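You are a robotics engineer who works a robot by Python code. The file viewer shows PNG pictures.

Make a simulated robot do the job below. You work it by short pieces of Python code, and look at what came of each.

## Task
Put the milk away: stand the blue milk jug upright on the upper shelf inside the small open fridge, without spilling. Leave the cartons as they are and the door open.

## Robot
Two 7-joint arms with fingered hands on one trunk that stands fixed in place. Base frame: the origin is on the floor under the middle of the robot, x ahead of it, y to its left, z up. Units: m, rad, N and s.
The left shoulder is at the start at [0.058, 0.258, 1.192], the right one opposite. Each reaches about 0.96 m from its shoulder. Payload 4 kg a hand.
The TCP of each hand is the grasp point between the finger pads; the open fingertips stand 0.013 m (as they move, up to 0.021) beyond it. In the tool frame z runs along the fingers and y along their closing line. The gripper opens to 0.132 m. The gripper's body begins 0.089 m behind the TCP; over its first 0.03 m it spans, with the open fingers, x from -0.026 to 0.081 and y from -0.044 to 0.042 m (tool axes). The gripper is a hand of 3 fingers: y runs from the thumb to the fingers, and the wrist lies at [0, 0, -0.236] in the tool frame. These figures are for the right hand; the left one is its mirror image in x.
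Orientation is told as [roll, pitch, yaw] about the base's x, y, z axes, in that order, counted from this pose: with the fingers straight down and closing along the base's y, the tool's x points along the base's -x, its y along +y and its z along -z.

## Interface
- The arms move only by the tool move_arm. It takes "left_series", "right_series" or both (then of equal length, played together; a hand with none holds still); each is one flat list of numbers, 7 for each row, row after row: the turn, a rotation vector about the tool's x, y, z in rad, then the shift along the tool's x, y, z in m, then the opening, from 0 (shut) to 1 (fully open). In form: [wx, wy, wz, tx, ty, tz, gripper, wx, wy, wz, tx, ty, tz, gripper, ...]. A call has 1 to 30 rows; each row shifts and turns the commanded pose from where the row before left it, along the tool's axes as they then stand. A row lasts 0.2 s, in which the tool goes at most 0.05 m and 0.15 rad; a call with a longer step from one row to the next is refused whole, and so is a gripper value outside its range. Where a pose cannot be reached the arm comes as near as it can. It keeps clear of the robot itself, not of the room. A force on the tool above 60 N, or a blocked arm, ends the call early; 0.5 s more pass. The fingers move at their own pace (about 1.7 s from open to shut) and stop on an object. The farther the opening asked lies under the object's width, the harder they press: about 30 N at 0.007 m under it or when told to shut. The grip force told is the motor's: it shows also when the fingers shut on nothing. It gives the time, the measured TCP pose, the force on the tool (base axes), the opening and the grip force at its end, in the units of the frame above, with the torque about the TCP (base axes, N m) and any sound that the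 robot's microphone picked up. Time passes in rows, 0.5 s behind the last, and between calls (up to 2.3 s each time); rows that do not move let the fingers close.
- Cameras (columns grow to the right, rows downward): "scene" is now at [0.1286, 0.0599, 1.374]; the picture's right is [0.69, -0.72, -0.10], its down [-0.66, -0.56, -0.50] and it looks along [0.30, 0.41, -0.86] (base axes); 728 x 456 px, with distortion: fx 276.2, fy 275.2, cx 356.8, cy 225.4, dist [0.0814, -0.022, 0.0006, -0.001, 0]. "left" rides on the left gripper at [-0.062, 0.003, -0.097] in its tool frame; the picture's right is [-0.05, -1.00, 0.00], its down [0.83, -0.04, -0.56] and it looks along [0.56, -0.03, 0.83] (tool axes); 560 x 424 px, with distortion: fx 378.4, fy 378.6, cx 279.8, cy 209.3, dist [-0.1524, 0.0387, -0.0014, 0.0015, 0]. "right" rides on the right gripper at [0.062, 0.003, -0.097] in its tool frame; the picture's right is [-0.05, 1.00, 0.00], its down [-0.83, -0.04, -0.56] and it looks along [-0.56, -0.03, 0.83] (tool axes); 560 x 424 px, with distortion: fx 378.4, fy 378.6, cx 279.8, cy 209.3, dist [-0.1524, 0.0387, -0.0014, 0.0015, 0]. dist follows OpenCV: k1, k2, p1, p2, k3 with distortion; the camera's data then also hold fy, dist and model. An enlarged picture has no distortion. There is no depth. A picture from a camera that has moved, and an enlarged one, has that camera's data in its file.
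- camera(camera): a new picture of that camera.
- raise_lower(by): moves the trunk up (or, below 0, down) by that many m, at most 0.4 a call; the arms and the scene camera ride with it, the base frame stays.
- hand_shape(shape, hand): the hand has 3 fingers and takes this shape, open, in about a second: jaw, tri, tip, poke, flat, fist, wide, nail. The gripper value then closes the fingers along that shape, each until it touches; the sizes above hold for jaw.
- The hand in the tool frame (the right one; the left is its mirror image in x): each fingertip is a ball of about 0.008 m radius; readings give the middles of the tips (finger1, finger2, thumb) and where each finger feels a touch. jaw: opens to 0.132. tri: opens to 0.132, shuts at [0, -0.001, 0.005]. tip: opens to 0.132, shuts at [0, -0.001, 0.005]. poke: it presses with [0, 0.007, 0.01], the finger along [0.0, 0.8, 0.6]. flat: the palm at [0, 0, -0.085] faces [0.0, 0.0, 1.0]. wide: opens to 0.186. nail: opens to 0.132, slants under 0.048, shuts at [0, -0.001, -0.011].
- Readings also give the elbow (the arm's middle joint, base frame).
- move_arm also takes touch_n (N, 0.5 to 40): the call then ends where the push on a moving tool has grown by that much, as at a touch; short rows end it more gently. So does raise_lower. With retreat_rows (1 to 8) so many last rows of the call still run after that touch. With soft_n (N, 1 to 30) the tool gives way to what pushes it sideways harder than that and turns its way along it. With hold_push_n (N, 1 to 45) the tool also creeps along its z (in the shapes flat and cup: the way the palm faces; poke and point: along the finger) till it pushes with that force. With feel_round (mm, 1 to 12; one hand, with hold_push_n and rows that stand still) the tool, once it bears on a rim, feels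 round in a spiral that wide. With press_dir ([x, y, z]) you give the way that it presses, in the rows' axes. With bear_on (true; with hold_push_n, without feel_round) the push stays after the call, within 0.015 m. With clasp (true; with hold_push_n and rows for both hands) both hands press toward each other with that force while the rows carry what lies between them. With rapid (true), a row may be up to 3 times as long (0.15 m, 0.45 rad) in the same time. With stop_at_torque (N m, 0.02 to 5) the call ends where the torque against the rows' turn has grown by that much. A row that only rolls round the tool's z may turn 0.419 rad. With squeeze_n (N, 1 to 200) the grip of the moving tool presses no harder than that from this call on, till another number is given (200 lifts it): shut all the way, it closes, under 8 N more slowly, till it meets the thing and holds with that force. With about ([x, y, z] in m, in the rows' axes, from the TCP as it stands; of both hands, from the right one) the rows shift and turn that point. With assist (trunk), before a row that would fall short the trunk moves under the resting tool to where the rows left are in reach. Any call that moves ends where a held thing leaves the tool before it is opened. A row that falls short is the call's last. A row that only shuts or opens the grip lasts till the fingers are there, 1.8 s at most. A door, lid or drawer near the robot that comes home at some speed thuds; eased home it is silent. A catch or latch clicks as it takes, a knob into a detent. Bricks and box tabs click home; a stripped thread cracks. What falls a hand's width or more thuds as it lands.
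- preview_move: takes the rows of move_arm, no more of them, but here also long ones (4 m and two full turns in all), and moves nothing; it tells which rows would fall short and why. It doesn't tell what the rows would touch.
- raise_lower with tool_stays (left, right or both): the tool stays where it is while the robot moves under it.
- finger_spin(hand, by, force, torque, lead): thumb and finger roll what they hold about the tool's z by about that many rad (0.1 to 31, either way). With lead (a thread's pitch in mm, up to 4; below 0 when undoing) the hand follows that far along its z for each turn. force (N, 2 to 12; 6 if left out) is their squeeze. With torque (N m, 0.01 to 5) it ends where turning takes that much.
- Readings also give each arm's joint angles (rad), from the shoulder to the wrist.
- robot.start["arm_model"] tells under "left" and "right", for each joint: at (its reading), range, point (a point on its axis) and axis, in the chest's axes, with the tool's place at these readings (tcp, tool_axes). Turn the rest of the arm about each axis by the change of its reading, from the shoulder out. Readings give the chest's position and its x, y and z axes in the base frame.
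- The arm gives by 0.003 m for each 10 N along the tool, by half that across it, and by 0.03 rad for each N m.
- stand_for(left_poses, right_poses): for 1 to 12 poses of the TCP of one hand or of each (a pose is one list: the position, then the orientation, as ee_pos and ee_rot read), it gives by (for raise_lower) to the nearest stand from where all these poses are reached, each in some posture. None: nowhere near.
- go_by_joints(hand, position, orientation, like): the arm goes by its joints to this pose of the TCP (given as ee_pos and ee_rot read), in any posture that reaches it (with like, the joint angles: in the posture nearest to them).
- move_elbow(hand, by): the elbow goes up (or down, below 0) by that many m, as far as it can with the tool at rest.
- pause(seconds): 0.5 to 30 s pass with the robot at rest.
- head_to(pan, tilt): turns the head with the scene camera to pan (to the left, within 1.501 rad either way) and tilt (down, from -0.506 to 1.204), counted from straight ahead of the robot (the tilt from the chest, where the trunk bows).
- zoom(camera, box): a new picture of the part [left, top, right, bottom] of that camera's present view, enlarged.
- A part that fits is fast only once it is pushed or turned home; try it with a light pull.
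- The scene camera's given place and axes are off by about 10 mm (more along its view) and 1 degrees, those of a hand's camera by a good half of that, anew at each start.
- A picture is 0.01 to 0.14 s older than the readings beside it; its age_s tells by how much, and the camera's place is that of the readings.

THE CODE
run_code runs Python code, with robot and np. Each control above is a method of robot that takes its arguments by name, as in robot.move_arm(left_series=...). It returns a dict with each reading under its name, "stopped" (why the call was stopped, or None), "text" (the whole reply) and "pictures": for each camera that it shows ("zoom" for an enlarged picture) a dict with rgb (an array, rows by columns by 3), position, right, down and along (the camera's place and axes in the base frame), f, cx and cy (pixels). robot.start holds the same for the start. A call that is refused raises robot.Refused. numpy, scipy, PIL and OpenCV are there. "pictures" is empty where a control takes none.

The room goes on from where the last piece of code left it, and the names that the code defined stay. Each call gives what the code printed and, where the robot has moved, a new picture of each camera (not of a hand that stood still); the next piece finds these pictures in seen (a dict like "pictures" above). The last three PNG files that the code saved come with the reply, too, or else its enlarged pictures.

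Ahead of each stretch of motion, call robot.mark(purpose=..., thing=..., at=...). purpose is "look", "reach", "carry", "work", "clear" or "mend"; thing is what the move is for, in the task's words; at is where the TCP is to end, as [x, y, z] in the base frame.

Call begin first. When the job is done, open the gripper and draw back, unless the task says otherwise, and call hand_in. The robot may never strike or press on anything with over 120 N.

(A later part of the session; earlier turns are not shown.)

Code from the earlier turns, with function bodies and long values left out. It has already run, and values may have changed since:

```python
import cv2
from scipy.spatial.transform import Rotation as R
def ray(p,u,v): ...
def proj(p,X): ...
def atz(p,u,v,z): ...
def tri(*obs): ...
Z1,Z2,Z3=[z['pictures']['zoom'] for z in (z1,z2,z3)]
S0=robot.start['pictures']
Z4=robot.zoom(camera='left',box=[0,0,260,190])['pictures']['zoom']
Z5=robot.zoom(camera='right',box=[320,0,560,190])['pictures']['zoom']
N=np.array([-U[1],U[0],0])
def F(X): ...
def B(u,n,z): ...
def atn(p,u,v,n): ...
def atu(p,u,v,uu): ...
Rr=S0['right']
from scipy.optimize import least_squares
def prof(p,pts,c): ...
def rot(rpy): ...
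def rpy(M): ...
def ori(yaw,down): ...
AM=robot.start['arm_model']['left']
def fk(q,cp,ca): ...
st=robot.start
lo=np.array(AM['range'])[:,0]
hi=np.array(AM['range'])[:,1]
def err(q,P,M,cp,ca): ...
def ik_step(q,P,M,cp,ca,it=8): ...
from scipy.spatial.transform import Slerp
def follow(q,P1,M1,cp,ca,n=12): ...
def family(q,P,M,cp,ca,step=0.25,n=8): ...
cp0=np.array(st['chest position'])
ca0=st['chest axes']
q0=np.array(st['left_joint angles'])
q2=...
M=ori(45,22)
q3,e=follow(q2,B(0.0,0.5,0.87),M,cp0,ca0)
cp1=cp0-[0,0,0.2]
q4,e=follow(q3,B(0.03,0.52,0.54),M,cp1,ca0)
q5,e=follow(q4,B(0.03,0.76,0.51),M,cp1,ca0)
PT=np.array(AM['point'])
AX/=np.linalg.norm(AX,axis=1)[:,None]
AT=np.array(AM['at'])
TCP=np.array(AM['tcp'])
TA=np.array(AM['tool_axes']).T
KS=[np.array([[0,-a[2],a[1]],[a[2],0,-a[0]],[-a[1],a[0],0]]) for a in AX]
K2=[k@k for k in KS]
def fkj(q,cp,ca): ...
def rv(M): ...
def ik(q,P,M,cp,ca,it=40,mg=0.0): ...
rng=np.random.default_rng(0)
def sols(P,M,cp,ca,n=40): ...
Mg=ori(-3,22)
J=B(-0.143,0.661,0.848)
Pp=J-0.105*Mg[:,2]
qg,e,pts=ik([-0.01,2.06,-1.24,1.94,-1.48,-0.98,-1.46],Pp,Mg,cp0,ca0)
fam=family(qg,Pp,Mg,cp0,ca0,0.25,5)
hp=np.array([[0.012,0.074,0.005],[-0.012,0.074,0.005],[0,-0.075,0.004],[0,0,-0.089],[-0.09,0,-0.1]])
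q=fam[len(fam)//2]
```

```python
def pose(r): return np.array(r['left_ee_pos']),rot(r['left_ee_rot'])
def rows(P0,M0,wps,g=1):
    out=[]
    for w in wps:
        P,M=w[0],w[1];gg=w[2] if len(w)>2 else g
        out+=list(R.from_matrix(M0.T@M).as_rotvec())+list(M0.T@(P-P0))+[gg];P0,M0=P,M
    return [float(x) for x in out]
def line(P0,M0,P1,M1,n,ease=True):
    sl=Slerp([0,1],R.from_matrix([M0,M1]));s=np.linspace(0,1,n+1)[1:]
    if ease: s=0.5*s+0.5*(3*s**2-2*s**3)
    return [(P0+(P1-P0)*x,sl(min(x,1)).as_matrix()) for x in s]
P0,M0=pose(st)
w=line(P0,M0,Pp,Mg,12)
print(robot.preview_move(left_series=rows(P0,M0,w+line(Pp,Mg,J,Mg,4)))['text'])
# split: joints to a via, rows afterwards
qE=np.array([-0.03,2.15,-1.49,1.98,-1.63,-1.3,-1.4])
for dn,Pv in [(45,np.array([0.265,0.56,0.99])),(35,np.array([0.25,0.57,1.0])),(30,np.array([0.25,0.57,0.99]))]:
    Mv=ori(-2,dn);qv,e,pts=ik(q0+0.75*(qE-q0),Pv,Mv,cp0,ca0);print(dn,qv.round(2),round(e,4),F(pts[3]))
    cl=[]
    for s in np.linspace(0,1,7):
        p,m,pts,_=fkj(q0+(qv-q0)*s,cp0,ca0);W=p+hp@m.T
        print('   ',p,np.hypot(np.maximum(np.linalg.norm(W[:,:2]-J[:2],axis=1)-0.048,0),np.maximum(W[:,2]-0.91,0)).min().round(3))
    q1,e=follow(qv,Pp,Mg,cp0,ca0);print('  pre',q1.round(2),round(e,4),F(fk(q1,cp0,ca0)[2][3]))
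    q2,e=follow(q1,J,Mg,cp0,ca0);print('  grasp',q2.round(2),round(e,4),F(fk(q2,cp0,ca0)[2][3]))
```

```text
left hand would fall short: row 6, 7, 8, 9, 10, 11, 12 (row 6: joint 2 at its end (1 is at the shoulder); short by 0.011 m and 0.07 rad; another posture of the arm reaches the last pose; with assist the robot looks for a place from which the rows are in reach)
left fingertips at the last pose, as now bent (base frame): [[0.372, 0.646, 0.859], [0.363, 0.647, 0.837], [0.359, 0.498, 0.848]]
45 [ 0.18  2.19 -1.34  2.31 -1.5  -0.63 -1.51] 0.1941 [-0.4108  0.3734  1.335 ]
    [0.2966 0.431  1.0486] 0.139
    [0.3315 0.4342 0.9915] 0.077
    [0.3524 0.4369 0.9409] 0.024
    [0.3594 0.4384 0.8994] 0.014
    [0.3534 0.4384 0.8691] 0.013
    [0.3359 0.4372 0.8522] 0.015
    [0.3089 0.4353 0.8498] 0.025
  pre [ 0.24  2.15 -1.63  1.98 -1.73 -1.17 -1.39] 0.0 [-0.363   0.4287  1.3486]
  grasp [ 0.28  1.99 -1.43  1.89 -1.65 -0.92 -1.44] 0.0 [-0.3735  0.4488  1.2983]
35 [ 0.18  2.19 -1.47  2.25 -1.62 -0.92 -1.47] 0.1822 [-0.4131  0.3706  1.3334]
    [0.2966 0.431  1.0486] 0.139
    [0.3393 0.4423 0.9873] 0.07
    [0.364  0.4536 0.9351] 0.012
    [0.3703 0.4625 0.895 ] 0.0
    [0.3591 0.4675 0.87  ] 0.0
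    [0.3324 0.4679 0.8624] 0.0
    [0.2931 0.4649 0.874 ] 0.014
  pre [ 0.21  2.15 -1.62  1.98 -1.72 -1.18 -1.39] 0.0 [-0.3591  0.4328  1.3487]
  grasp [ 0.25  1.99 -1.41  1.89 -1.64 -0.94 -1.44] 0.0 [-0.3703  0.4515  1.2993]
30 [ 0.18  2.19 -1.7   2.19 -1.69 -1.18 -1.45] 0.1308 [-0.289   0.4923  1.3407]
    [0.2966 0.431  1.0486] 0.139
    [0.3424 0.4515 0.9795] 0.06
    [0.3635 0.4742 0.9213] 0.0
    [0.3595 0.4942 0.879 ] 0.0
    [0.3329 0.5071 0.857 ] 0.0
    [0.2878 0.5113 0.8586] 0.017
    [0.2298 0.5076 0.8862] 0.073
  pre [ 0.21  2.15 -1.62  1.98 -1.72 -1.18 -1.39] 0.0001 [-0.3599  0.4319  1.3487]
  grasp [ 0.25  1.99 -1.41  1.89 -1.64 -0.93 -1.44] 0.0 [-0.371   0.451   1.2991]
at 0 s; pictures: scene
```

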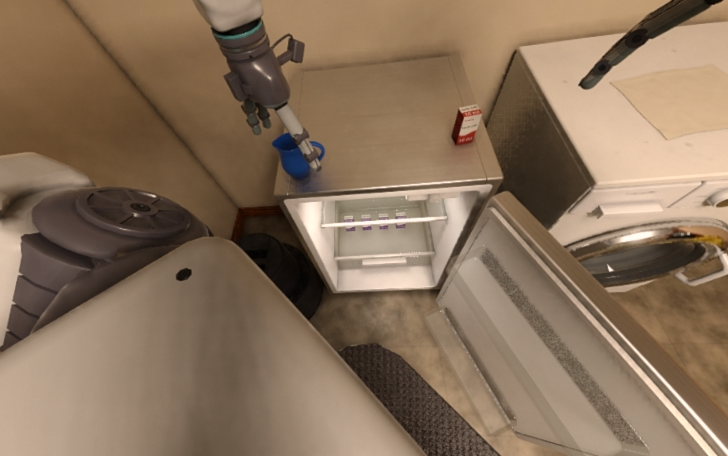

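```python
def ikl(qs,P,M,cp,ca,like=None,w=0.003):
    like=np.array(qs if like is None else like,float)
    def f(q):
        p,m,_,_=fkj(q,cp,ca);return np.r_[P-p,0.3*R.from_matrix(M@m.T).as_rotvec(),w*(q-like)]
    r=least_squares(f,np.clip(qs,lo+1e-3,hi-1e-3),bounds=(lo,hi))
    return r.x,np.linalg.norm(r.fun[:6]),fkj(r.x,cp,ca)[2]
def clear_jug(q,cp=cp0,ca=ca0):
    p,m,pts,_=fkj(q,cp,ca);W=p+hp@m.T
    return np.hypot(np.maximum(np.linalg.norm(W[:,:2]-J[:2],axis=1)-0.048,0),np.maximum(W[:,2]-0.91,0)).min()
sl=Slerp([0,1],R.from_matrix([M0,Mg]))
for s,sr,off in [(0.5,0.5,0),(0.6,0.6,0),(0.6,0.7,0),(0.7,0.7,0),(0.7,0.7,-0.02),(0.7,0.8,-0.02),(0.8,0.8,-0.02)]:
    Pv=P0+(Pp-P0)*s+[off,0,0];Mv=sl(sr).as_matrix()
    qv,e,pts=ikl(q0+s*(qE-q0),Pv,Mv,cp0,ca0)
    path=[fkj(q0+(qv-q0)*x,cp0,ca0)[0] for x in np.linspace(0,1,5)]
    print(s,sr,Pv,qv.round(2),round(e,4),F(pts[3]).round(2),'clear',round(min(clear_jug(q0+(qv-q0)*x) for x in np.linspace(0,1,15)),3),'mid',path[2])
    q1,e=follow(qv,Pp,Mg,cp0,ca0);print('  pre',q1.round(2),round(e,4),F(fk(q1,cp0,ca0)[2][3]))
```

```text
0.5 0.5 [0.2814 0.5043 0.9676] [ 1.43  2.57 -1.62  2.37 -1.34  0.7  -1.92] 0.0073 [-0.47  0.2   1.26] clear 0.053 mid [0.2914 0.4863 1.0089]
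  pre [ 2.03  2.57 -2.29  2.1  -0.84  0.63 -3.  ] 0.1559 [-0.4638  0.1946  1.0875]
0.6 0.6 [0.2776 0.519  0.9515] [ 0.63  2.57 -1.28  2.41 -2.6  -0.17 -0.31] 0.0189 [-0.37  0.29  1.43] clear 0.032 mid [0.3454 0.5593 0.9777]
  pre [ 1.42  2.5  -2.02  2.11 -2.8  -0.48 -0.69] 0.0 [-0.4753  0.2114  1.2509]
0.6 0.7 [0.2776 0.519  0.9515] [ 0.58  2.57 -1.43  2.35 -2.12 -0.39 -0.9 ] 0.0103 [-0.37  0.3   1.44] clear 0.036 mid [0.3407 0.5399 0.96  ]
  pre [ 1.    2.3  -1.96  2.01 -2.18 -0.74 -1.18] 0.0 [-0.4465  0.3071  1.3153]
0.7 0.7 [0.2739 0.5336 0.9355] [ 0.2   2.57 -1.39  2.28 -1.81 -0.7  -1.12] 0.0001 [-0.29  0.37  1.46] clear 0.015 mid [0.3415 0.5289 0.9335]
  pre [ 0.41  2.16 -1.72  1.98 -1.81 -1.08 -1.37] 0.0 [-0.3834  0.4053  1.3469]
0.7 0.7 [0.2539 0.5336 0.9355] [ 0.31  2.57 -1.48  2.29 -1.91 -0.66 -1.1 ] 0.0014 [-0.32  0.35  1.45] clear 0.024 mid [0.334  0.5367 0.934 ]
  pre [ 0.57  2.19 -1.8   1.99 -1.88 -0.99 -1.34] 0.0 [-0.4017  0.3818  1.3427]
0.7 0.8 [0.2539 0.5336 0.9355] [ 0.21  2.5  -1.53  2.27 -1.78 -0.89 -1.26] 0.0 [-0.31  0.38  1.44] clear 0.003 mid [0.3424 0.5262 0.9193]
  pre [ 0.34  2.16 -1.69  1.98 -1.78 -1.11 -1.38] 0.0 [-0.3754  0.4148  1.3479]
0.8 0.8 [0.2501 0.5483 0.9194] [ 0.1   2.43 -1.52  2.2  -1.73 -0.98 -1.29] 0.0 [-0.3   0.41  1.43] clear 0.0 mid [0.3486 0.5286 0.9072]
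  pre [ 0.21  2.15 -1.62  1.98 -1.72 -1.18 -1.39] 0.0 [-0.3594  0.4325  1.3487]
at 0 s; pictures: none, as the robot has not moved
```

```python
res=[]
for x in (0.28,0.30,0.32):
  for y in (0.54,0.575):
    for z in (0.97,0.99,1.01):
      for dn in (32,40):
        Pv=np.array([x,y,z]);Mv=ori(-2,dn)
        qv,e,pts=ikl(q0+0.75*(qE-q0),Pv,Mv,cp0,ca0,like=[0.1,2.25,-1.3,2.2,-1.55,-0.7,-1.4])
        if e>1e-3: continue
        c=min(clear_jug(q0+(qv-q0)*s) for s in np.linspace(0,1,15))
        xm=max(fkj(q0+(qv-q0)*s,cp0,ca0)[0][0] for s in np.linspace(0,1,9))
        if c>0.035: print(Pv,dn,qv.round(2),F(pts[3]).round(2),'clear',round(c,3),'xmax',round(xm,3))
```

```text
[0.32 0.54 0.97] 40 [ 0.55  2.57 -1.29  2.29 -2.15 -0.37 -0.75] [-0.36  0.31  1.44] clear 0.048 xmax 0.363
[0.32  0.575 0.97 ] 40 [ 0.35  2.57 -1.28  2.18 -2.03 -0.55 -0.81] [-0.32  0.34  1.45] clear 0.046 xmax 0.37
[0.32  0.575 0.99 ] 32 [ 0.35  2.57 -1.36  2.17 -1.89 -0.73 -0.97] [-0.32  0.34  1.45] clear 0.053 xmax 0.375
at 0 s; pictures: none, as the robot has not moved
```

```python
def ikm(qs,P,M,cp,ca,like=None,w=0.002,mg=0.1):
    like=np.array(qs if like is None else like,float)
    def f(q):
        p,m,_,_=fkj(q,cp,ca);return np.r_[P-p,0.3*R.from_matrix(M@m.T).as_rotvec(),w*(q-like)]
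    r=least_squares(f,np.clip(qs,lo+mg+1e-3,hi-mg-1e-3),bounds=(lo+mg,hi-mg))
    return r.x,np.linalg.norm(r.fun[:6]),fkj(r.x,cp,ca)[2]
lk=np.array([0.1,2.25,-1.3,2.2,-1.55,-0.7,-1.4])
for x in (0.30,0.32,0.34,0.36):
  for y in (0.54,0.575):
    for z in (0.95,0.97,0.99):
      for dn,yw in ((22,-3),(32,-3),(42,-3),(32,-15)):
        Pv=np.array([x,y,z]);Mv=ori(yw,dn)
        qv,e,pts=ikm(lk,Pv,Mv,cp0,ca0)
        if e>1e-3: continue
        c=min(clear_jug(q0+(qv-q0)*s) for s in np.linspace(0,1,15))
        xm=max(fkj(q0+(qv-q0)*s,cp0,ca0)[0][0] for s in np.linspace(0,1,9))
        if c>0.022: print(Pv,dn,yw,qv.round(2),F(pts[3]).round(2),'clear',round(c,3),'xmax',round(xm,3))
```

```text
[0.3   0.575 0.97 ] 32 -15 [ 0.41  2.47 -1.4   2.05 -2.21 -0.83 -0.87] [-0.35  0.35  1.43] clear 0.045 xmax 0.394
[0.32 0.54 0.97] 32 -15 [ 0.6   2.47 -1.37  2.17 -2.33 -0.63 -0.78] [-0.38  0.32  1.41] clear 0.047 xmax 0.392
[0.32  0.575 0.97 ] 32 -15 [ 0.23  2.47 -1.31  2.03 -2.06 -0.91 -0.94] [-0.31  0.39  1.44] clear 0.04 xmax 0.4
[0.32  0.575 0.99 ] 22 -3 [ 0.27  2.47 -1.45  2.13 -1.75 -1.01 -1.16] [-0.32  0.38  1.43] clear 0.036 xmax 0.389
[0.34 0.54 0.95] 42 -3 [ 0.6   2.47 -1.23  2.27 -2.31 -0.23 -0.59] [-0.37  0.32  1.42] clear 0.027 xmax 0.376
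[0.34 0.54 0.95] 32 -15 [ 0.05  2.46 -1.22  2.09 -1.86 -0.93 -1.1 ] [-0.28  0.42  1.43] clear 0.024 xmax 0.399
[0.34 0.54 0.97] 32 -3 [ 0.67  2.47 -1.4   2.25 -2.04 -0.43 -0.96] [-0.39  0.31  1.41] clear 0.047 xmax 0.377
[0.34 0.54 0.97] 32 -15 [ 0.34  2.47 -1.27  2.12 -2.08 -0.75 -0.94] [-0.33  0.37  1.43] clear 0.047 xmax 0.401
[0.34 0.54 0.99] 22 -3 [ 0.35  2.47 -1.41  2.22 -1.71 -0.89 -1.24] [-0.34  0.36  1.43] clear 0.036 xmax 0.389
[0.34  0.575 0.95 ] 32 -3 [ 0.13  2.45 -1.29  2.11 -1.7  -0.84 -1.13] [-0.3   0.41  1.43] clear 0.024 xmax 0.388
[0.34  0.575 0.95 ] 42 -3 [ 0.46  2.47 -1.22  2.16 -2.22 -0.38 -0.65] [-0.35  0.35  1.43] clear 0.041 xmax 0.384
[0.34  0.575 0.95 ] 32 -15 [ 0.02  2.43 -1.22  1.98 -1.89 -0.98 -1.03] [-0.28  0.43  1.42] clear 0.024 xmax 0.407
[0.34  0.575 0.97 ] 22 -3 [ 0.21  2.39 -1.39  2.1  -1.68 -1.   -1.22] [-0.32  0.4   1.42] clear 0.026 xmax 0.4
[0.34  0.575 0.97 ] 32 -3 [ 0.43  2.47 -1.34  2.14 -1.93 -0.63 -0.98] [-0.35  0.35  1.43] clear 0.049 xmax 0.387
[0.34  0.575 0.97 ] 32 -15 [ 0.14  2.47 -1.24  2.01 -1.99 -0.92 -0.95] [-0.3   0.4   1.44] clear 0.042 xmax 0.407
[0.34  0.575 0.99 ] 22 -3 [ 0.22  2.46 -1.38  2.12 -1.7  -1.   -1.17] [-0.32  0.39  1.43] clear 0.037 xmax 0.397
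[0.34  0.575 0.99 ] 32 -15 [ 0.5   2.47 -1.28  2.06 -2.33 -0.7  -0.69] [-0.36  0.34  1.42] clear 0.072 xmax 0.412
[0.36 0.54 0.95] 42 -3 [ 0.41  2.47 -1.15  2.21 -2.01 -0.33 -0.82] [-0.34  0.36  1.43] clear 0.028 xmax 0.385
[0.36 0.54 0.95] 32 -15 [ 0.04  2.45 -1.16  2.07 -1.84 -0.89 -1.08] [-0.28  0.42  1.43] clear 0.027 xmax 0.41
[0.36 0.54 0.97] 22 -3 [ 0.24  2.39 -1.34  2.18 -1.61 -0.92 -1.31] [-0.33  0.4   1.42] clear 0.022 xmax 0.403
[0.36 0.54 0.97] 32 -3 [ 0.39  2.47 -1.28  2.21 -1.78 -0.59 -1.11] [-0.34  0.36  1.43] clear 0.042 xmax 0.389
[0.36 0.54 0.97] 32 -15 [ 0.22  2.47 -1.19  2.1  -1.98 -0.78 -0.97] [-0.31  0.39  1.44] clear 0.047 xmax 0.41
[0.36 0.54 0.99] 22 -3 [ 0.25  2.46 -1.33  2.21 -1.62 -0.92 -1.26] [-0.32  0.38  1.43] clear 0.035 xmax 0.4
[0.36 0.54 0.99] 32 -15 [ 0.52  2.47 -1.22  2.15 -2.28 -0.59 -0.71] [-0.36  0.34  1.42] clear 0.067 xmax 0.413
[0.36  0.575 0.95 ] 32 -3 [ 0.12  2.44 -1.23  2.09 -1.69 -0.8  -1.11] [-0.3   0.41  1.43] clear 0.029 xmax 0.399
[0.36  0.575 0.95 ] 42 -3 [ 0.31  2.47 -1.14  2.12 -2.05 -0.43 -0.75] [-0.32  0.37  1.44] clear 0.04 xmax 0.393
[0.36  0.575 0.95 ] 32 -15 [ 0.    2.42 -1.17  1.97 -1.88 -0.95 -1.01] [-0.28  0.43  1.42] clear 0.031 xmax 0.418
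[0.36  0.575 0.97 ] 22 -3 [ 0.21  2.38 -1.33  2.08 -1.66 -0.95 -1.21] [-0.33  0.4   1.41] clear 0.031 xmax 0.41
[0.36  0.575 0.97 ] 32 -3 [ 0.28  2.47 -1.25  2.11 -1.8  -0.69 -1.02] [-0.32  0.38  1.44] clear 0.05 xmax 0.397
[0.36  0.575 0.97 ] 42 -3 [ 0.57  2.47 -1.13  2.2  -2.58 -0.25 -0.25] [-0.37  0.33  1.42] clear 0.055 xmax 0.4
[0.36  0.575 0.97 ] 32 -15 [ 0.08  2.47 -1.18  1.99 -1.94 -0.92 -0.94] [-0.28  0.41  1.44] clear 0.047 xmax 0.417
[0.36  0.575 0.99 ] 22 -3 [ 0.22  2.44 -1.32  2.11 -1.67 -0.95 -1.16] [-0.32  0.39  1.43] clear 0.042 xmax 0.407
[0.36  0.575 0.99 ] 32 -3 [ 0.63  2.47 -1.29  2.16 -2.18 -0.43 -0.73] [-0.38  0.32  1.41] clear 0.073 xmax 0.397
[0.36  0.575 0.99 ] 32 -15 [ 0.33  2.47 -1.21  2.02 -2.16 -0.76 -0.77] [-0.33  0.37  1.43] clear 0.073 xmax 0.42
at 0 s; pictures: none, as the robot has not moved
```

```python
Pv=np.array([0.30,0.578,0.972]);Mv=ori(-14,30)
qv,e,pts=ikm(lk,Pv,Mv,cp0,ca0,mg=0.08)
c=min(clear_jug(q0+(qv-q0)*s) for s in np.linspace(0,1,25))
print(qv.round(2),e,F(pts[3]),c)
Mg=ori(-10,22)
q1,e1=follow(qv,J-0.08*Mg[:,2]+[0,0,0.015],Mg,cp0,ca0);q2,e2=follow(q1,J,Mg,cp0,ca0)
print(q1.round(2),e1,F(fk(q1,cp0,ca0)[2][3]),q2.round(2),e2,F(fk(q2,cp0,ca0)[2][3]))
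def show(r):
    print('stopped',r['stopped'],'t',r.get('t'))
    for k in ('left_ee_pos','left_ee_rot','left_contact_force','left_wrist_torque','left_opening','left_finger_force','left_joint angles','chest position','chest axes','right_ee_pos','trunk travel left (down, up)'):print(' ',k,r.get(k))
    print('  TCP(F)',F(np.array(r['left_ee_pos'])),'elbow(F)',F(np.array(r['left_elbow'])),'rpy deg',np.degrees(r['left_ee_rot']).round(1))
if e<1e-3 and c>0.035 and e1<1e-3 and e2<1e-3:
    robot.mark(purpose='reach',thing='blue milk jug',at=[float(x) for x in Pv])
    r=robot.go_by_joints(hand='left',position=[float(x) for x in Pv],orientation=[float(x) for x in rpy(Mv)],like=[float(x) for x in qv])
    print(r['text']);show(r)
```

```text
[ 0.06  2.48 -1.36  2.02 -1.91 -1.1  -1.05] 1.7223882052514945e-05 [-0.2837  0.4098  1.4382] 0.023269392066510644
[ 0.15  2.15 -1.49  1.9  -1.82 -1.17 -1.28] 5.178711399766237e-08 [-0.3496  0.4415  1.3499] [ 0.17  1.99 -1.32  1.82 -1.78 -0.97 -1.32] 7.572304099876771e-05 [-0.3619  0.4593  1.3003]
at 0 s; pictures: none, as the robot has not moved
```

```python
Pv=np.array([0.305,0.578,0.975]);Mv=ori(-15,31)
qv,e,pts=ikm(np.array([0.41,2.47,-1.4,2.05,-2.21,-0.83,-0.87]),Pv,Mv,cp0,ca0,mg=0.08)
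c=min(clear_jug(q0+(qv-q0)*s) for s in np.linspace(0,1,25))
print(qv.round(2),e,F(pts[3]),c)
q1,e1=follow(qv,J-0.08*Mg[:,2]+[0,0,0.015],Mg,cp0,ca0);q2,e2=follow(q1,J,Mg,cp0,ca0)
print(q1.round(2),e1,F(fk(q1,cp0,ca0)[2][3]),q2.round(2),e2,F(fk(q2,cp0,ca0)[2][3]))
if e<1e-3 and c>0.04 and e1<1e-3 and e2<1e-3:
    robot.mark(purpose='reach',thing='blue milk jug',at=[float(x) for x in Pv])
    r=robot.go_by_joints(hand='left',position=[float(x) for x in Pv],orientation=[float(x) for x in rpy(Mv)],like=[float(x) for x in qv])
    print(r['text']);show(r)
```

```text
[ 0.42  2.46 -1.39  2.04 -2.21 -0.84 -0.86] 4.6551806786905096e-07 [-0.3487  0.3523  1.4281] 0.050258445134989144
[ 0.64  2.18 -1.72  1.91 -2.08 -0.93 -1.17] 7.966073220091739e-08 [-0.4072  0.3782  1.3365] [ 0.69  1.98 -1.65  1.83 -2.   -0.78 -1.24] 7.154469496042898e-05 [-0.4078  0.4158  1.2806]
t: 4.2
left_ee_pos: [0.3044, 0.5758, 0.9751]
left_ee_rot: [-0.007, -1.029, -0.25]
left_contact_force: [0.1, -0.1, 0.9]
left_wrist_torque: [-0.02, -0.01, -0.03]
left_opening: 0.132
left_finger_force: 0.1
left_shape: jaw
left_fingertips: [[-0.0122, 0.0736, 0.0046], [0.0118, 0.074, 0.0053], [0.0, -0.0746, 0.0043]]
left_joint angles: [0.424, 2.477, -1.401, 2.054, -2.21, -0.845, -0.862]
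left_elbow: [-0.0059, 0.4955, 1.4302]
right_ee_pos: [0.5579, 0.0297, 1.1515]
right_ee_rot: [-0.001, 0.001, 0.001]
right_contact_force: [-0.4, -0.6, 0.0]
right_wrist_torque: [-0.03, -0.01, 0.01]
right_opening: 0.132
right_finger_force: 0.0
right_shape: jaw
right_fingertips: [[0.0116, 0.0746, 0.0043], [-0.0122, 0.0738, 0.005], [-0.0005, -0.0749, 0.004]]
right_joint angles: [1.789, 0.161, -1.143, 1.511, 1.623, -2.014, -0.192]
right_elbow: [0.3959, -0.2847, 1.2315]
trunk travel left (down, up): [-0.225, 0.237]
chest position: [0.0212, 0.003, 1.1946]
chest axes: [[0.9891, -0.0003, -0.1472], [0.0, 1.0, -0.0021], [0.1472, 0.002, 0.9891]]
head pan, tilt: [0.766, 0.934]
stopped None t 4.2
  left_ee_pos [0.3044, 0.5758, 0.9751]
  left_ee_rot [-0.007, -1.029, -0.25]
  left_contact_force [0.1, -0.1, 0.9]
  left_wrist_torque [-0.02, -0.01, -0.03]
  left_opening 0.132
  left_finger_force 0.1
  left_joint angles [0.424, 2.477, -1.401, 2.054, -2.21, -0.845, -0.862]
  chest position [0.0212, 0.003, 1.1946]
  chest axes [[0.9891, -0.0003, -0.1472], [0.0, 1.0, -0.0021], [0.1472, 0.002, 0.9891]]
  right_ee_pos [0.5579, 0.0297, 1.1515]
  trunk travel left (down, up) [-0.225, 0.237]
  TCP(F) [-0.1849  0.6245  0.9751] elbow(F) [-0.3506  0.3502  1.4302] rpy deg [ -0.4 -59.  -14.3]
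at 4 s; pictures: scene, left
```

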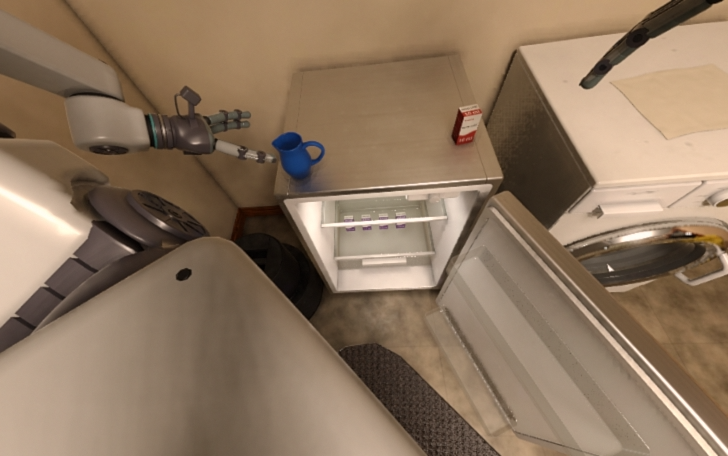

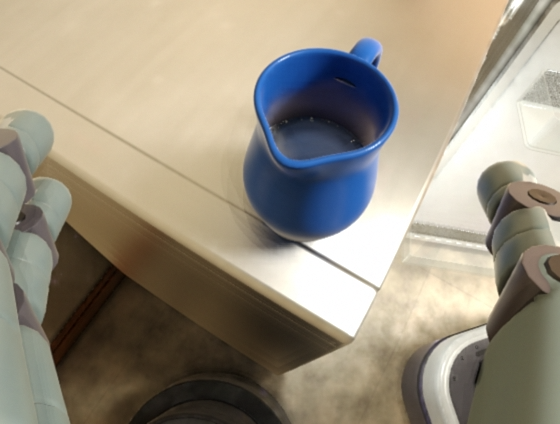

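```python
L1=seen['left'];S1=seen['scene']
ZL=robot.zoom(camera='left',box=[170,20,490,262])['pictures']['zoom']
ZS=robot.zoom(camera='scene',box=[245,115,355,190])['pictures']['zoom']
ZH=robot.zoom(camera='scene',box=[130,70,300,180])['pictures']['zoom']
```

```text
at 4 s; pictures: 033_zoom.png, 034_zoom.png, 035_zoom.png
```

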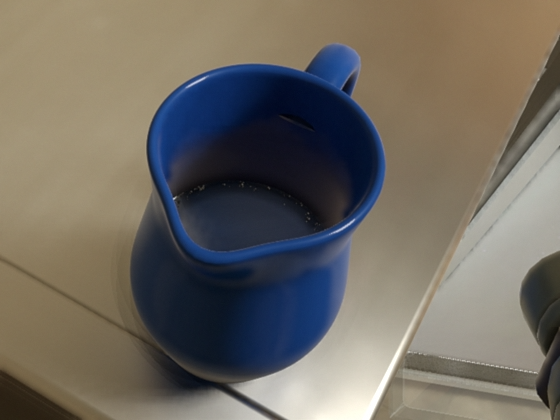

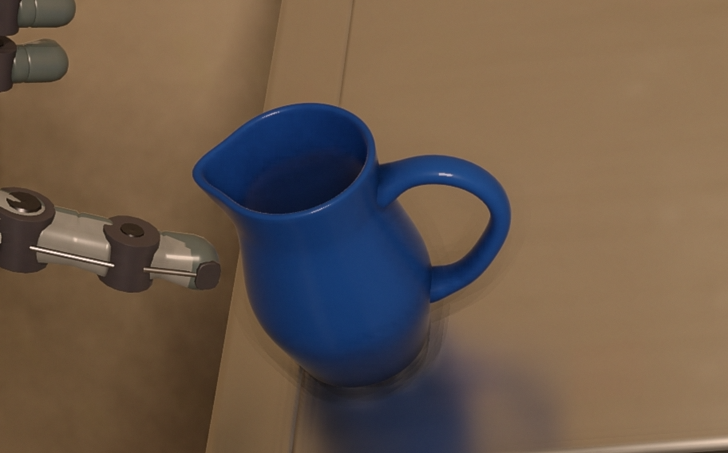

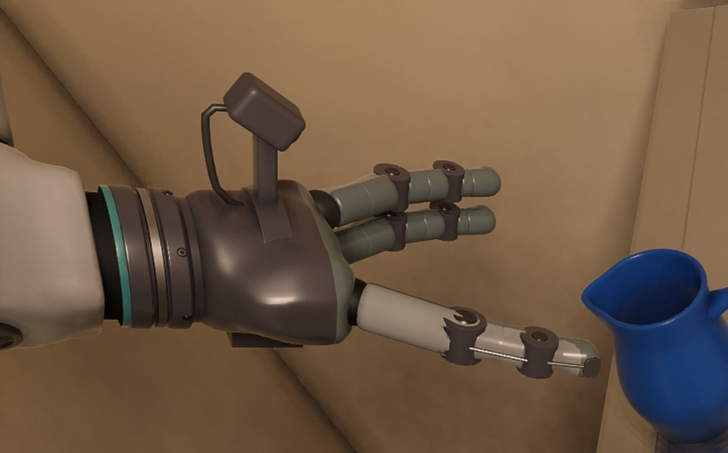

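```python
P,M=pose(r);tips=P+np.array(r['left_fingertips'])@M.T
print(tips,proj(ZH,tips))
print('tips in left',proj(L1,tips))
for nm,obs in [('seam',[(Z4,380,174),(L1,377,289)]),('seam3',[(Z4,380,174),(L1,377,289),(Z1,302,421)]),('corner',[(Z4,328,230),(L1,352,338)]),('spout',[(Z4,25,92),(ZL,206,260)]),('spoutS',[(ZS,196,174),(ZL,206,260)])]:
    X,e=tri(*obs);print(nm,F(X),np.round(e,4))
rimL=[(152,150),(160,115),(190,82),(240,66),(300,74),(350,100),(378,145),(378,185),(355,220)]
rimS=[(265,113),(310,104),(350,116),(372,145),(370,170),(350,193),(310,213)]
rim4=[(170,100),(205,84),(230,52),(241,10)]
def rimres(x,sets):
    out=[]
    for p,pts in sets:
        for uv in pts: out.append(np.linalg.norm(F(atz(p,*uv,x[2]))[:2]-x[:2])-x[3])
    return out
for sets in ([(ZL,rimL),(ZS,rimS)],[(ZL,rimL),(Z4,rim4)],[(ZL,rimL),(ZS,rimS),(Z4,rim4)]):
    s=least_squares(rimres,[-0.143,0.66,0.907,0.033],args=(sets,));print(s.x,np.abs(s.fun).max())
for z in (0.9,0.907,0.915):
    for p,pts in ((ZL,rimL),(ZS,rimS)):
        s=least_squares(lambda x:rimres([x[0],x[1],z,x[2]],[(p,pts)]),[-0.143,0.66,0.033]);print(z,s.x)
```

```text
[[0.3329 0.6444 0.9829]
 [0.3216 0.6477 0.962 ]
 [0.2891 0.5027 0.9732]] [[496.0219 155.0207]
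 [492.4612 195.1755]
 [594.615  329.3674]]
tips in left [[ 54.7026 152.9688]
 [ 72.6409 215.2594]
 [508.4737 206.8718]]
seam [-0.1508  0.5745  0.8566] [0.0021 0.0021]
seam3 [-0.1549  0.5691  0.8376] [0.0084 0.01   0.0125]
corner [-0.1843  0.5749  0.856 ] [0.0026 0.0026]
spout [-0.1614  0.6392  0.9566] [0.0031 0.0031]
spoutS [-0.1643  0.6304  0.9445] [0.0108 0.0108]
[-0.1169  0.6375  0.9425  0.0317] 0.024410323870022062
[-0.1233  0.641   0.9565  0.029 ] 0.00234931863553595
[-0.116   0.64    0.9427  0.0306] 0.02535540379938224
0.9 [-0.0747  0.656   0.0438]
0.9 [-0.1495  0.6691  0.0335]
0.907 [-0.0808  0.654   0.042 ]
0.907 [-0.1466  0.6612  0.033 ]
0.915 [-0.0879  0.6517  0.0401]
0.915 [-0.1432  0.6522  0.0324]
at 4 s; pictures: none, as the robot has not moved
```

```python
ZA=robot.zoom(camera='left',box=[0,100,160,240])['pictures']['zoom']
ZB=robot.zoom(camera='left',box=[420,130,560,236])['pictures']['zoom']
ZC=robot.zoom(camera='left',box=[250,240,430,390])['pictures']['zoom']
print(proj(ZA,tips),proj(ZB,tips),ZA['f'],ZB['f'])
```

```text
[[ 216.014   165.3018]
 [ 275.1399  345.0269]
 [1524.6414  321.142 ]] [[-1315.6851   102.5995]
 [-1240.9565   329.7521]
 [  338.2746   299.5642]] 1029.6 1301.3
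at 4 s; pictures: 036_zoom.png, 037_zoom.png, 038_zoom.png
```

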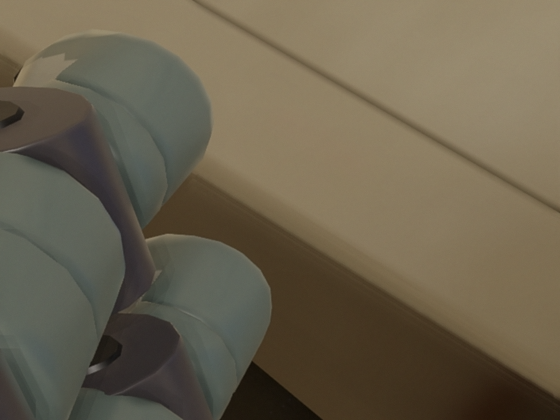

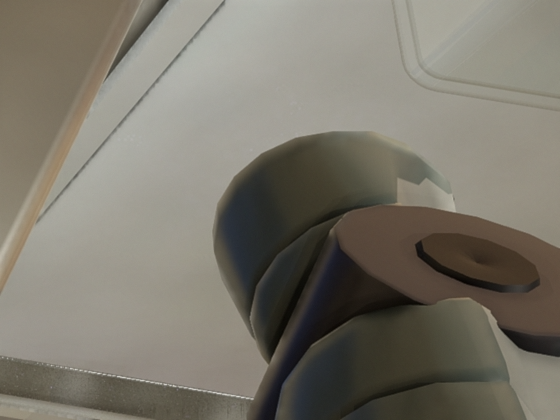

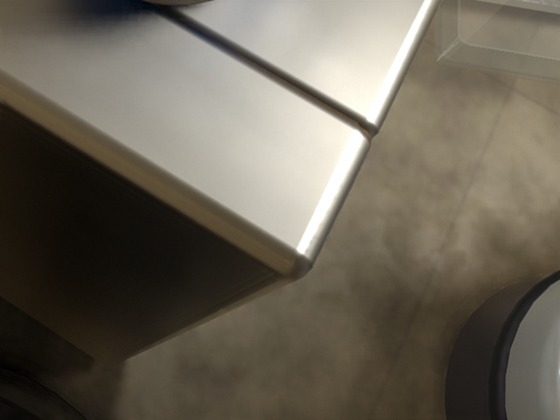

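```python
ZD=robot.zoom(camera='scene',box=[205,95,325,215])['pictures']['zoom']
ZE=robot.zoom(camera='scene',box=[560,10,680,110])['pictures']['zoom']
ZF=robot.zoom(camera='scene',box=[420,150,540,225])['pictures']['zoom']
PR,MR=np.array(r['right_ee_pos']),rot(r['right_ee_rot']);tipsR=PR+np.array(r['right_fingertips'])@MR.T
print(proj(ZD,tips),proj(ZE,tipsR),ZD['f'],ZE['f'])
```

```text
[[307.3395  51.944 ]
 [304.0781  88.7248]
 [397.6483 211.641 ]] [[ 258.2983  248.6319]
 [ 298.9362  208.1109]
 [1016.4681  449.855 ]] 1057.4 1308.5
at 4 s; pictures: 039_zoom.png, 040_zoom.png, 041_zoom.png
```

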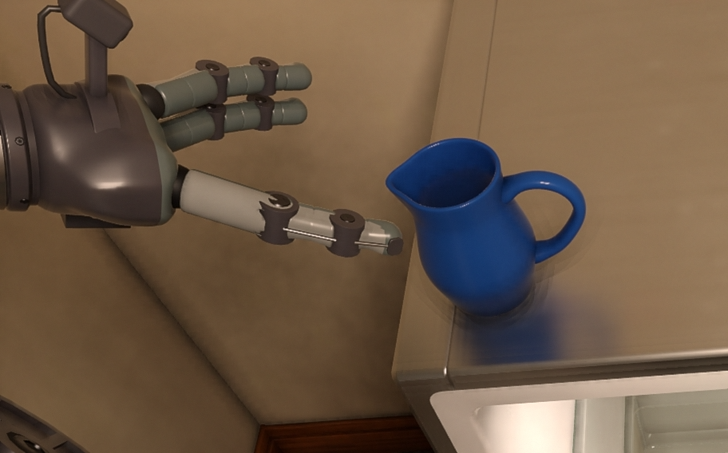

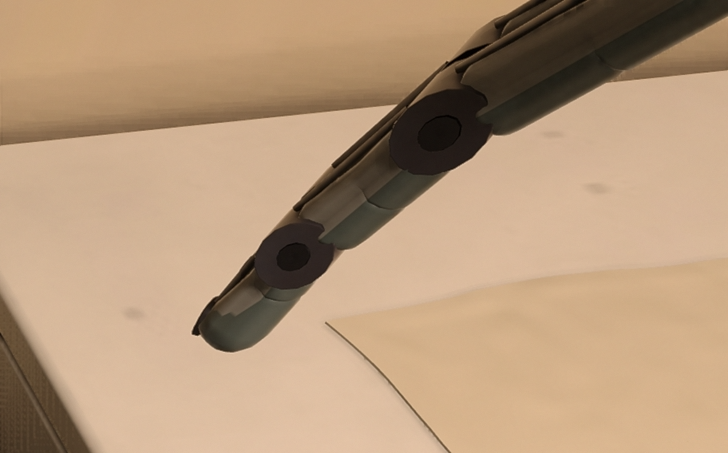

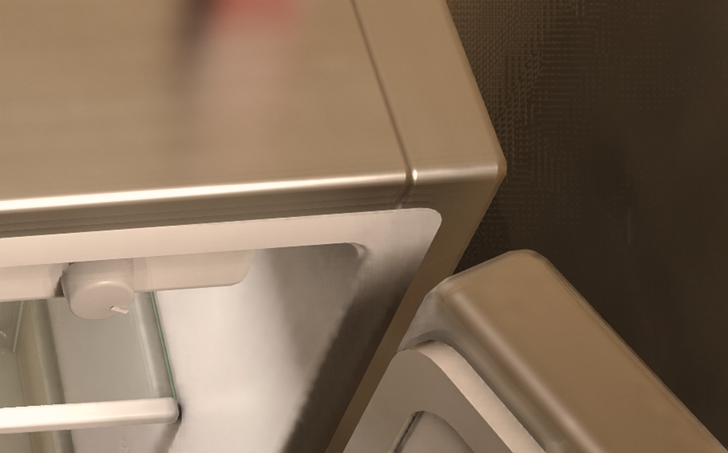

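```python
def adj(p,x):
    A=np.stack([p['right'],p['down'],p['along']],1);u_,_,vt=np.linalg.svd(A);A=u_@vt
    A2=A@R.from_rotvec(x[3:6]).as_matrix();q=dict(p)
    q['position']=np.array(p['position'])+A@x[:3];q['right'],q['down'],q['along']=A2.T;return q
def rayres(p,uv,X):
    o,d=ray(p,*uv);v=X-o;v=v-d*(v@d);return v
tips0=P0+np.array(st['left_fingertips'])@M0.T
known=[('s',ZD,(299,76),tips[0],.003),('s',ZD,(295,111),tips[1],.003),('s',ZD,(390,236),tips[2],.003),
       ('s',ZE,(228,325),tipsR[0],.003),('s',Z1,(150,108),tips0[0],.003),('s',Z1,(199,75),tips0[1],.003),('s',Z1,(440,283),tips0[2],.003),
       ('l',ZA,(130,120),tips[0],.004),('l',ZA,(200,312),tips[1],.004),('l',ZB,(325,245),tips[2],.004),
       ('r',Rr,(55,218),tipsR[2],.004),('r',Rr,(513,170),tipsR[1],.004),('r',Rr,(492,226),tipsR[0],.004)]
print(proj(Z1,tips0),proj(Rr,tipsR))
pts_obs={'seamL':[('s',Z1,(302,421)),('s',ZD,(446,371)),('l',Z4,(380,174)),('l',ZC,(372,130))],
 'cornL':[('s',Z1,(235,424)),('l',Z4,(329,228)),('l',ZC,(303,262))],
 'seamR':[('s',ZF,(411,178)),('r',Z5,(200,240))],
 'cornR':[('s',ZF,(500,170)),('r',Z5,(153,286))],
 'spout':[('s',ZS,(198,173)),('l',Z4,(27,90)),('l',ZL,(207,256))],
 'knob':[('s',ZF,(103,297)),('r',Z5,(318,72))]}
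names=list(pts_obs)
def unpack(x): return {'s':x[0:6],'l':x[6:12],'r':x[12:18]},{n:x[22+3*i:25+3*i] for i,n in enumerate(names)}
def ba(x,rep=False):
    C,X=unpack(x);out=[]
    out+=list(x[0:6]/[.008,.008,.015,.012,.012,.012])+list(x[6:12]/[.004,.004,.007,.007,.007,.007])+list(x[12:18]/[.004,.004,.007,.007,.007,.007])
    for c,p,uv,W,sg in known: out+=list(rayres(adj(p,C[c]),uv,W)/sg)
    for n in names:
        for c,p,uv in pts_obs[n]: out+=list(rayres(adj(p,C[c]),uv,X[n])/(0.004 if n=='knob' else 0.0015))
    for n in ('cornL','seamR','cornR'): out.append((X[n][2]-X['seamL'][2])/0.0015)
    out+=list(np.array(rimres(x[18:22],[(adj(ZL,C['l']),rimL),(adj(ZS,C['s']),rimS),(adj(Z4,C['l']),rim4)]))/0.002)
    # upright front left edge in the hand camera
    pc=adj(ZC,C['l']);o,d1=ray(pc,300,279);_,d2=ray(pc,128,358);nn=np.cross(d1,d2);out.append(nn[2]/np.linalg.norm(nn)/0.006)
    return np.array(out)
x0=np.r_[np.zeros(18),-0.125,0.64,0.95,0.03,np.concatenate([tri(*[(p,*uv) for c,p,uv in pts_obs[n]])[0] for n in names])]
s=least_squares(ba,x0,x_scale=0.01);C,X=unpack(s.x);cov=np.linalg.inv(s.jac.T@s.jac);sd=np.sqrt(np.diag(cov))
print('cost',s.cost,len(s.fun),np.abs(s.fun).max());print(C);print('rim',s.x[18:22],sd[18:22])
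for i,n in enumerate(names):print(n,F(X[n]),sd[22+3*i:25+3*i])
```

```text
[[217.106   34.0005]
 [166.3162  70.6639]
 [458.1865 234.1651]] [[521.9469 153.978 ]
 [499.2655 215.6789]
 [ 62.8632 207.4998]]
cost 89.61195341545368 129 7.516273119806266
{'s': array([ 0.0012, -0.0109, -0.0003,  0.0099,  0.0107, -0.0078]), 'l': array([0.0041, 0.0036, 0.0076, 0.0016, 0.0058, 0.0064]), 'r': array([ 0.003 , -0.0028,  0.0015,  0.0015,  0.0028,  0.001 ])}
rim [-0.1231  0.6347  0.9502  0.0298] [0.0015 0.0016 0.0013 0.0006]
seamL [-0.1497  0.5672  0.8497] [0.0014 0.0019 0.002 ]
cornL [-0.1829  0.5685  0.8497] [0.0016 0.002  0.0021]
seamR [0.3243 0.5598 0.8496] [0.0032 0.0025 0.0024]
cornR [0.358  0.5607 0.8496] [0.0033 0.0025 0.0024]
spout [-0.16    0.632   0.9516] [0.0015 0.0019 0.0019]
knob [0.2189 0.5687 0.7731] [0.006  0.0054 0.0113]
at 4 s; pictures: none, as the robot has not moved
```

```python
known[4]=('s',Z1,(150,108),tips0[1],.003);known[5]=('s',Z1,(199,75),tips0[0],.003)
s=least_squares(ba,s.x,x_scale=0.01);C,X=unpack(s.x);cov=np.linalg.inv(s.jac.T@s.jac);sd=np.sqrt(np.diag(cov))
print('cost',s.cost,len(s.fun),np.abs(s.fun).max());print(C);print('rim',s.x[18:22],sd[18:22])
for i,n in enumerate(names):print(n,F(X[n]),sd[22+3*i:25+3*i])
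cj=s.x[18:20];As=lambda p:adj(p,C['s']);Al=lambda p:adj(p,C['l'])
pr=lambda o:[(float(a),float(b)) for a,b in o]
print('left ',pr(prof(As(ZS),[(236,220),(243,260),(249,295),(268,335),(300,367)],cj)))
print('right',pr(prof(As(ZS),[(378,165),(398,203),(420,238),(430,275),(430,315),(418,350)],cj)))
print('Lleft',pr(prof(Al(ZL),[(148,205),(135,245),(131,280),(140,320),(165,355)],cj)))
print('Lright',pr(prof(Al(ZL),[(352,240),(348,275),(338,315),(310,352)],cj)))
print('base',[F(atz(As(ZS),*uv,0.851)) for uv in [(315,377),(355,387),(400,372)]])
print('handle',tri((As(ZS),445,168),(Al(ZL),335,58)),F(tri((As(ZS),445,168),(Al(ZL),335,58))[0]),[atn(As(ZS),*uv,cj[1]) for uv in [(510,215),(440,157),(435,285)]])
nf=X['seamL'][1]*N[1]+X['seamL'][0]*N[0]
for nm,uv in [('outTL',(48,121)),('outTR',(670,77)),('inTL',(83,131)),('inTR',(633,94)),('inBL',(208,398)),('inBR',(503,385))]:
    print(nm,atn(As(Z2),*uv,0.563))
for z in (0.45,0.5,0.55,0.6):
    print(z,F(atz(As(Z2),160,199,z)),F(atz(As(Z2),539,176,z)))
print('top',[F(atz(As(Z3),*uv,0.85)) for uv in [(68,385),(651,345),(538,38),(122,78)]])
```

```text
cost 33.35181164322349 129 4.380021609643944
{'s': array([ 0.002 , -0.0108, -0.0011,  0.0096,  0.0097, -0.0082]), 'l': array([0.004 , 0.0037, 0.0076, 0.0014, 0.006 , 0.0065]), 'r': array([ 0.0029, -0.0027,  0.0016,  0.0013,  0.0024,  0.0009])}
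rim [-0.1232  0.6346  0.9502  0.0298] [0.0015 0.0016 0.0013 0.0006]
seamL [-0.1498  0.5671  0.8496] [0.0014 0.0019 0.002 ]
cornL [-0.183   0.5683  0.8495] [0.0016 0.002  0.0021]
seamR [0.3246 0.5598 0.8495] [0.0032 0.0025 0.0024]
cornR [0.3583 0.5606 0.8495] [0.0033 0.0025 0.0025]
spout [-0.1602  0.6319  0.9516] [0.0015 0.0019 0.0019]
knob [0.2192 0.5688 0.7727] [0.006  0.0054 0.0113]
left  [(0.029, 0.934), (0.0328, 0.915), (0.0363, 0.897), (0.0361, 0.874), (0.0294, 0.85)]
right [(0.029, 0.937), (0.0317, 0.916), (0.0358, 0.896), (0.035, 0.875), (0.0298, 0.853), (0.0201, 0.835)]
Lleft [(0.0305, 0.927), (0.0348, 0.908), (0.0368, 0.888), (0.0344, 0.854), (0.0239, 0.812)]
Lright [(0.03, 0.931), (0.0337, 0.917), (0.0372, 0.897), (0.0354, 0.863)]
base [array([-0.1428,  0.6156,  0.851 ]), array([-0.1251,  0.6082,  0.851 ]), array([-0.1063,  0.6143,  0.851 ])]
handle (array([0.3959, 0.5033, 0.9382]), [np.float64(0.00020065364324444983), np.float64(0.00020065364324437098)]) [-0.0687  0.6366  0.9382] [array([-0.0484,  0.6346,  0.9132]), array([-0.069 ,  0.6346,  0.9452]), array([-0.0861,  0.6346,  0.879 ])]
outTL [-0.1654  0.563   0.8303]
outTR [0.3448 0.563  0.8223]
inTL [-0.1406  0.563   0.8125]
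inTR [0.3209 0.563  0.8031]
inBL [-0.1441  0.563   0.0706]
inBR [0.3287 0.563  0.0468]
0.45 [-0.1515  0.7118  0.45  ] [0.3379 0.7041 0.45  ]
0.5 [-0.1405  0.6811  0.5   ] [0.3226 0.6738 0.5   ]
0.55 [-0.1295  0.6505  0.55  ] [0.3073 0.6436 0.55  ]
0.6 [-0.1185  0.6198  0.6   ] [0.292  0.6133 0.6   ]
top [array([-0.1862,  0.5703,  0.85  ]), array([0.3585, 0.5612, 0.85  ]), array([0.3664, 1.0711, 0.85  ]), array([-0.176 ,  1.0817,  0.85  ])]
at 4 s; pictures: none, as the robot has not moved
```

```python
a=S0['scene']['rgb'].astype(int);b=S1['rgb'].astype(int)
def blue(im): return (im[...,2]>im[...,0]+25)&(im[...,2]>im[...,1]+10)
for im in (a,b):
    m=blue(im)[125:185,265:296];ys,xs=np.nonzero(m);print(xs.min(),ys.max(),[int(np.nonzero(m[y])[0].min()) for y in (15,20,25,30,35,40,45)])
from scipy.interpolate import CubicSpline,PchipInterpolator
def curve(keys,n,ease=0.5):
    # keys: rows of (x,y,z,yaw,down); smooth path, n rows
    K=np.array(keys,float);d=np.r_[0,np.cumsum(np.linalg.norm(np.diff(K,axis=0)*[1,1,1,0.003,0.003],axis=1))];d/=d[-1]
    f=PchipInterpolator(d,K);s=np.linspace(0,1,n+1)[1:];s=(1-ease)*s+ease*(3*s**2-2*s**3)
    return [(k[:3],ori(k[3],k[4])) for k in f(s)]
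def sim(q,w,cp=cp0,ca=ca0,every=2):
    for i,x in enumerate(w):
        q,e=follow(q,x[0],x[1],cp,ca,2);pts=fkj(q,cp,ca)[2]
        if i%every==every-1 or i==len(w)-1 or e>1e-3: print(i,F(x[0]).round(3),q.round(2),round(e,3),'el',F(pts[3]).round(2),'wr',F(pts[5]).round(2))
    return q
qn=np.array(r['left_joint angles']);Pn,Mn=pose(r)
J=B(-0.1235,0.635,0.89);DN=22
Mg=ori(-10,DN)
wg=curve([[*Pn,-14.3,31],[*(J-0.045*Mg[:,2]+[0,0,0.018]),-11,24],[*J,-10,DN]],7)
qg=sim(qn,wg)
K=lambda u,n,z,yaw:[*B(u,n,z),yaw,DN]
wc=curve([K(-0.1235,0.635,0.89,-10),K(-0.1235,0.625,0.915,-10),K(-0.125,0.52,0.915,-8),K(-0.12,0.485,0.87,-5),K(-0.07,0.48,0.72,15),K(0.02,0.52,0.60,35),K(0.04,0.62,0.585,40),K(0.05,0.74,0.575,40)],30,0.2)
qc=sim(qg,wc)
print(robot.preview_move(left_series=rows(Pn,Mn,wg[1::2]+[wg[-1]]+wc[2::2]+[wc[-1]]))['text'])
```

```text
8 50 [10, 9, 15, 17, 17, 18, 21]
8 51 [9, 9, 14, 17, 17, 18, 21]
1 [-0.172  0.615  0.951] [ 0.52  2.38 -1.49  2.08 -2.13 -0.8  -1.01] 0.0 el [-0.38  0.35  1.4 ] wr [-0.35  0.5   1.06]
3 [-0.155  0.612  0.92 ] [ 0.62  2.26 -1.6   2.07 -2.05 -0.78 -1.17] 0.0 el [-0.4   0.36  1.36] wr [-0.34  0.49  1.02]
5 [-0.132  0.627  0.897] [ 0.68  2.15 -1.62  2.02 -1.99 -0.74 -1.26] 0.0 el [-0.41  0.38  1.33] wr [-0.31  0.5   0.99]
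6 [-0.123  0.635  0.89 ] [ 0.69  2.11 -1.61  2.   -1.97 -0.72 -1.27] 0.0 el [-0.41  0.39  1.32] wr [-0.3   0.51  0.98]
1 [-0.124  0.615  0.915] [ 0.69  2.21 -1.61  2.09 -1.98 -0.72 -1.27] 0.0 el [-0.41  0.37  1.34] wr [-0.3   0.49  1.  ]
3 [-0.125  0.566  0.915] [ 0.71  2.26 -1.73  2.21 -1.94 -0.77 -1.4 ] 0.0 el [-0.41  0.35  1.35] wr [-0.3   0.44  1.  ]
5 [-0.125  0.517  0.915] [ 0.73  2.3  -1.87  2.31 -1.91 -0.82 -1.54] 0.0 el [-0.42  0.34  1.36] wr [-0.3   0.39  1.  ]
7 [-0.121  0.486  0.873] [ 0.83  2.16 -2.11  2.29 -1.82 -0.9  -1.78] 0.0 el [-0.43  0.36  1.31] wr [-0.29  0.35  0.96]
9 [-0.108  0.478  0.827] [ 0.96  1.94 -2.33  2.23 -1.62 -1.03 -2.  ] 0.0 el [-0.43  0.39  1.24] wr [-0.27  0.33  0.92]
11 [-0.092  0.477  0.777] [ 1.04  1.62 -2.52  2.14 -1.34 -1.32 -2.12] 0.0 el [-0.39  0.46  1.17] wr [-0.23  0.31  0.87]
13 [-0.074  0.479  0.729] [ 0.98  1.31 -2.53  2.05 -1.05 -1.58 -2.1 ] 0.0 el [-0.32  0.5   1.1 ] wr [-0.19  0.29  0.82]
15 [-0.05   0.484  0.683] [ 0.89  1.1  -2.43  1.93 -0.81 -1.71 -2.06] 0.0 el [-0.27  0.5   1.05] wr [-0.14  0.29  0.77]
17 [-0.018  0.495  0.636] [ 0.82  0.92 -2.31  1.79 -0.59 -1.75 -2.01] 0.0 el [-0.23  0.49  1.  ] wr [-0.08  0.29  0.72]
19 [0.013 0.514 0.604] [ 0.79  0.8  -2.22  1.65 -0.44 -1.73 -2.  ] 0.0 el [-0.2   0.48  0.98] wr [-0.03  0.3   0.69]
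21 [0.032 0.549 0.593] [ 0.81  0.76 -2.17  1.56 -0.36 -1.67 -2.  ] 0.0 el [-0.18  0.48  0.97] wr [0.   0.33 0.68]
23 [0.038 0.605 0.587] [ 0.85  0.77 -2.14  1.47 -0.31 -1.55 -2.  ] 0.0 el [-0.18  0.49  0.98] wr [0.02 0.39 0.68]
25 [0.044 0.653 0.582] [ 0.89  0.77 -2.14  1.37 -0.29 -1.44 -2.  ] 0.0 el [-0.17  0.5   0.99] wr [0.02 0.43 0.67]
27 [0.048 0.698 0.578] [ 0.91  0.76 -2.14  1.26 -0.27 -1.32 -1.99] 0.0 el [-0.17  0.5   0.99] wr [0.03 0.48 0.67]
29 [0.05  0.74  0.575] [ 0.93  0.75 -2.14  1.14 -0.26 -1.21 -1.98] 0.0 el [-0.16  0.5   0.99] wr [0.03 0.52 0.66]
every row is in reach
left fingertips at the last pose, as now bent (base frame): [[0.514, 0.559, 0.584], [0.507, 0.553, 0.562], [0.605, 0.441, 0.573]]
at 4 s; pictures: scene
```

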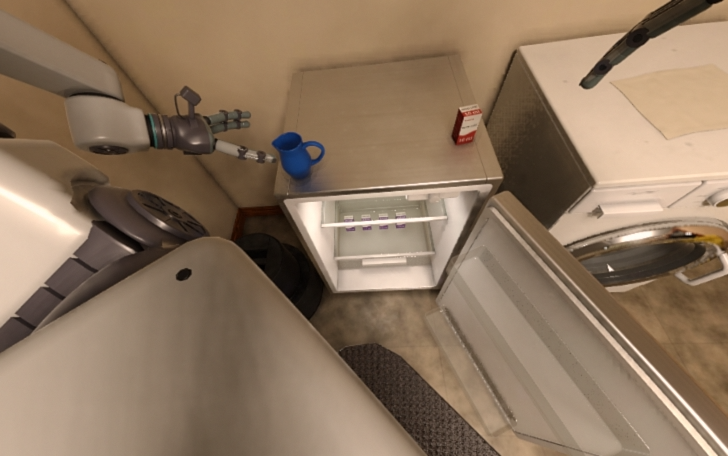

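```python
wg=curve([[*Pn,-14.3,31],[*(J-0.045*Mg[:,2]+[0,0,0.018]),-11,24],[*J,-10,DN]],8)
robot.mark(purpose='reach',thing='blue milk jug',at=[float(x) for x in J])
r=robot.move_arm(left_series=rows(Pn,Mn,wg,1));show(r);print(J)
```

```text
stopped None t 6.1
  left_ee_pos [0.3565, 0.5424, 0.8895]
  left_ee_rot [0.008, -1.18, -0.189]
  left_contact_force [-0.1, 0.1, 0.3]
  left_wrist_torque [0.0, -0.03, 0.0]
  left_opening 0.132
  left_finger_force 0.1
  left_joint angles [0.668, 2.126, -1.595, 2.005, -1.981, -0.731, -1.265]
  chest position [0.0226, 0.0025, 1.1965]
  chest axes [[0.9891, -0.0003, -0.1474], [-0.0001, 1.0, -0.0024], [0.1474, 0.0024, 0.9891]]
  right_ee_pos [0.5582, 0.03, 1.1514]
  trunk travel left (down, up) [-0.225, 0.237]
  TCP(F) [-0.1243  0.6371  0.8895] elbow(F) [-0.4085  0.3887  1.3248] rpy deg [  0.5 -67.6 -10.8]
[0.3556 0.5404 0.89  ]
at 6 s; pictures: scene, left
```

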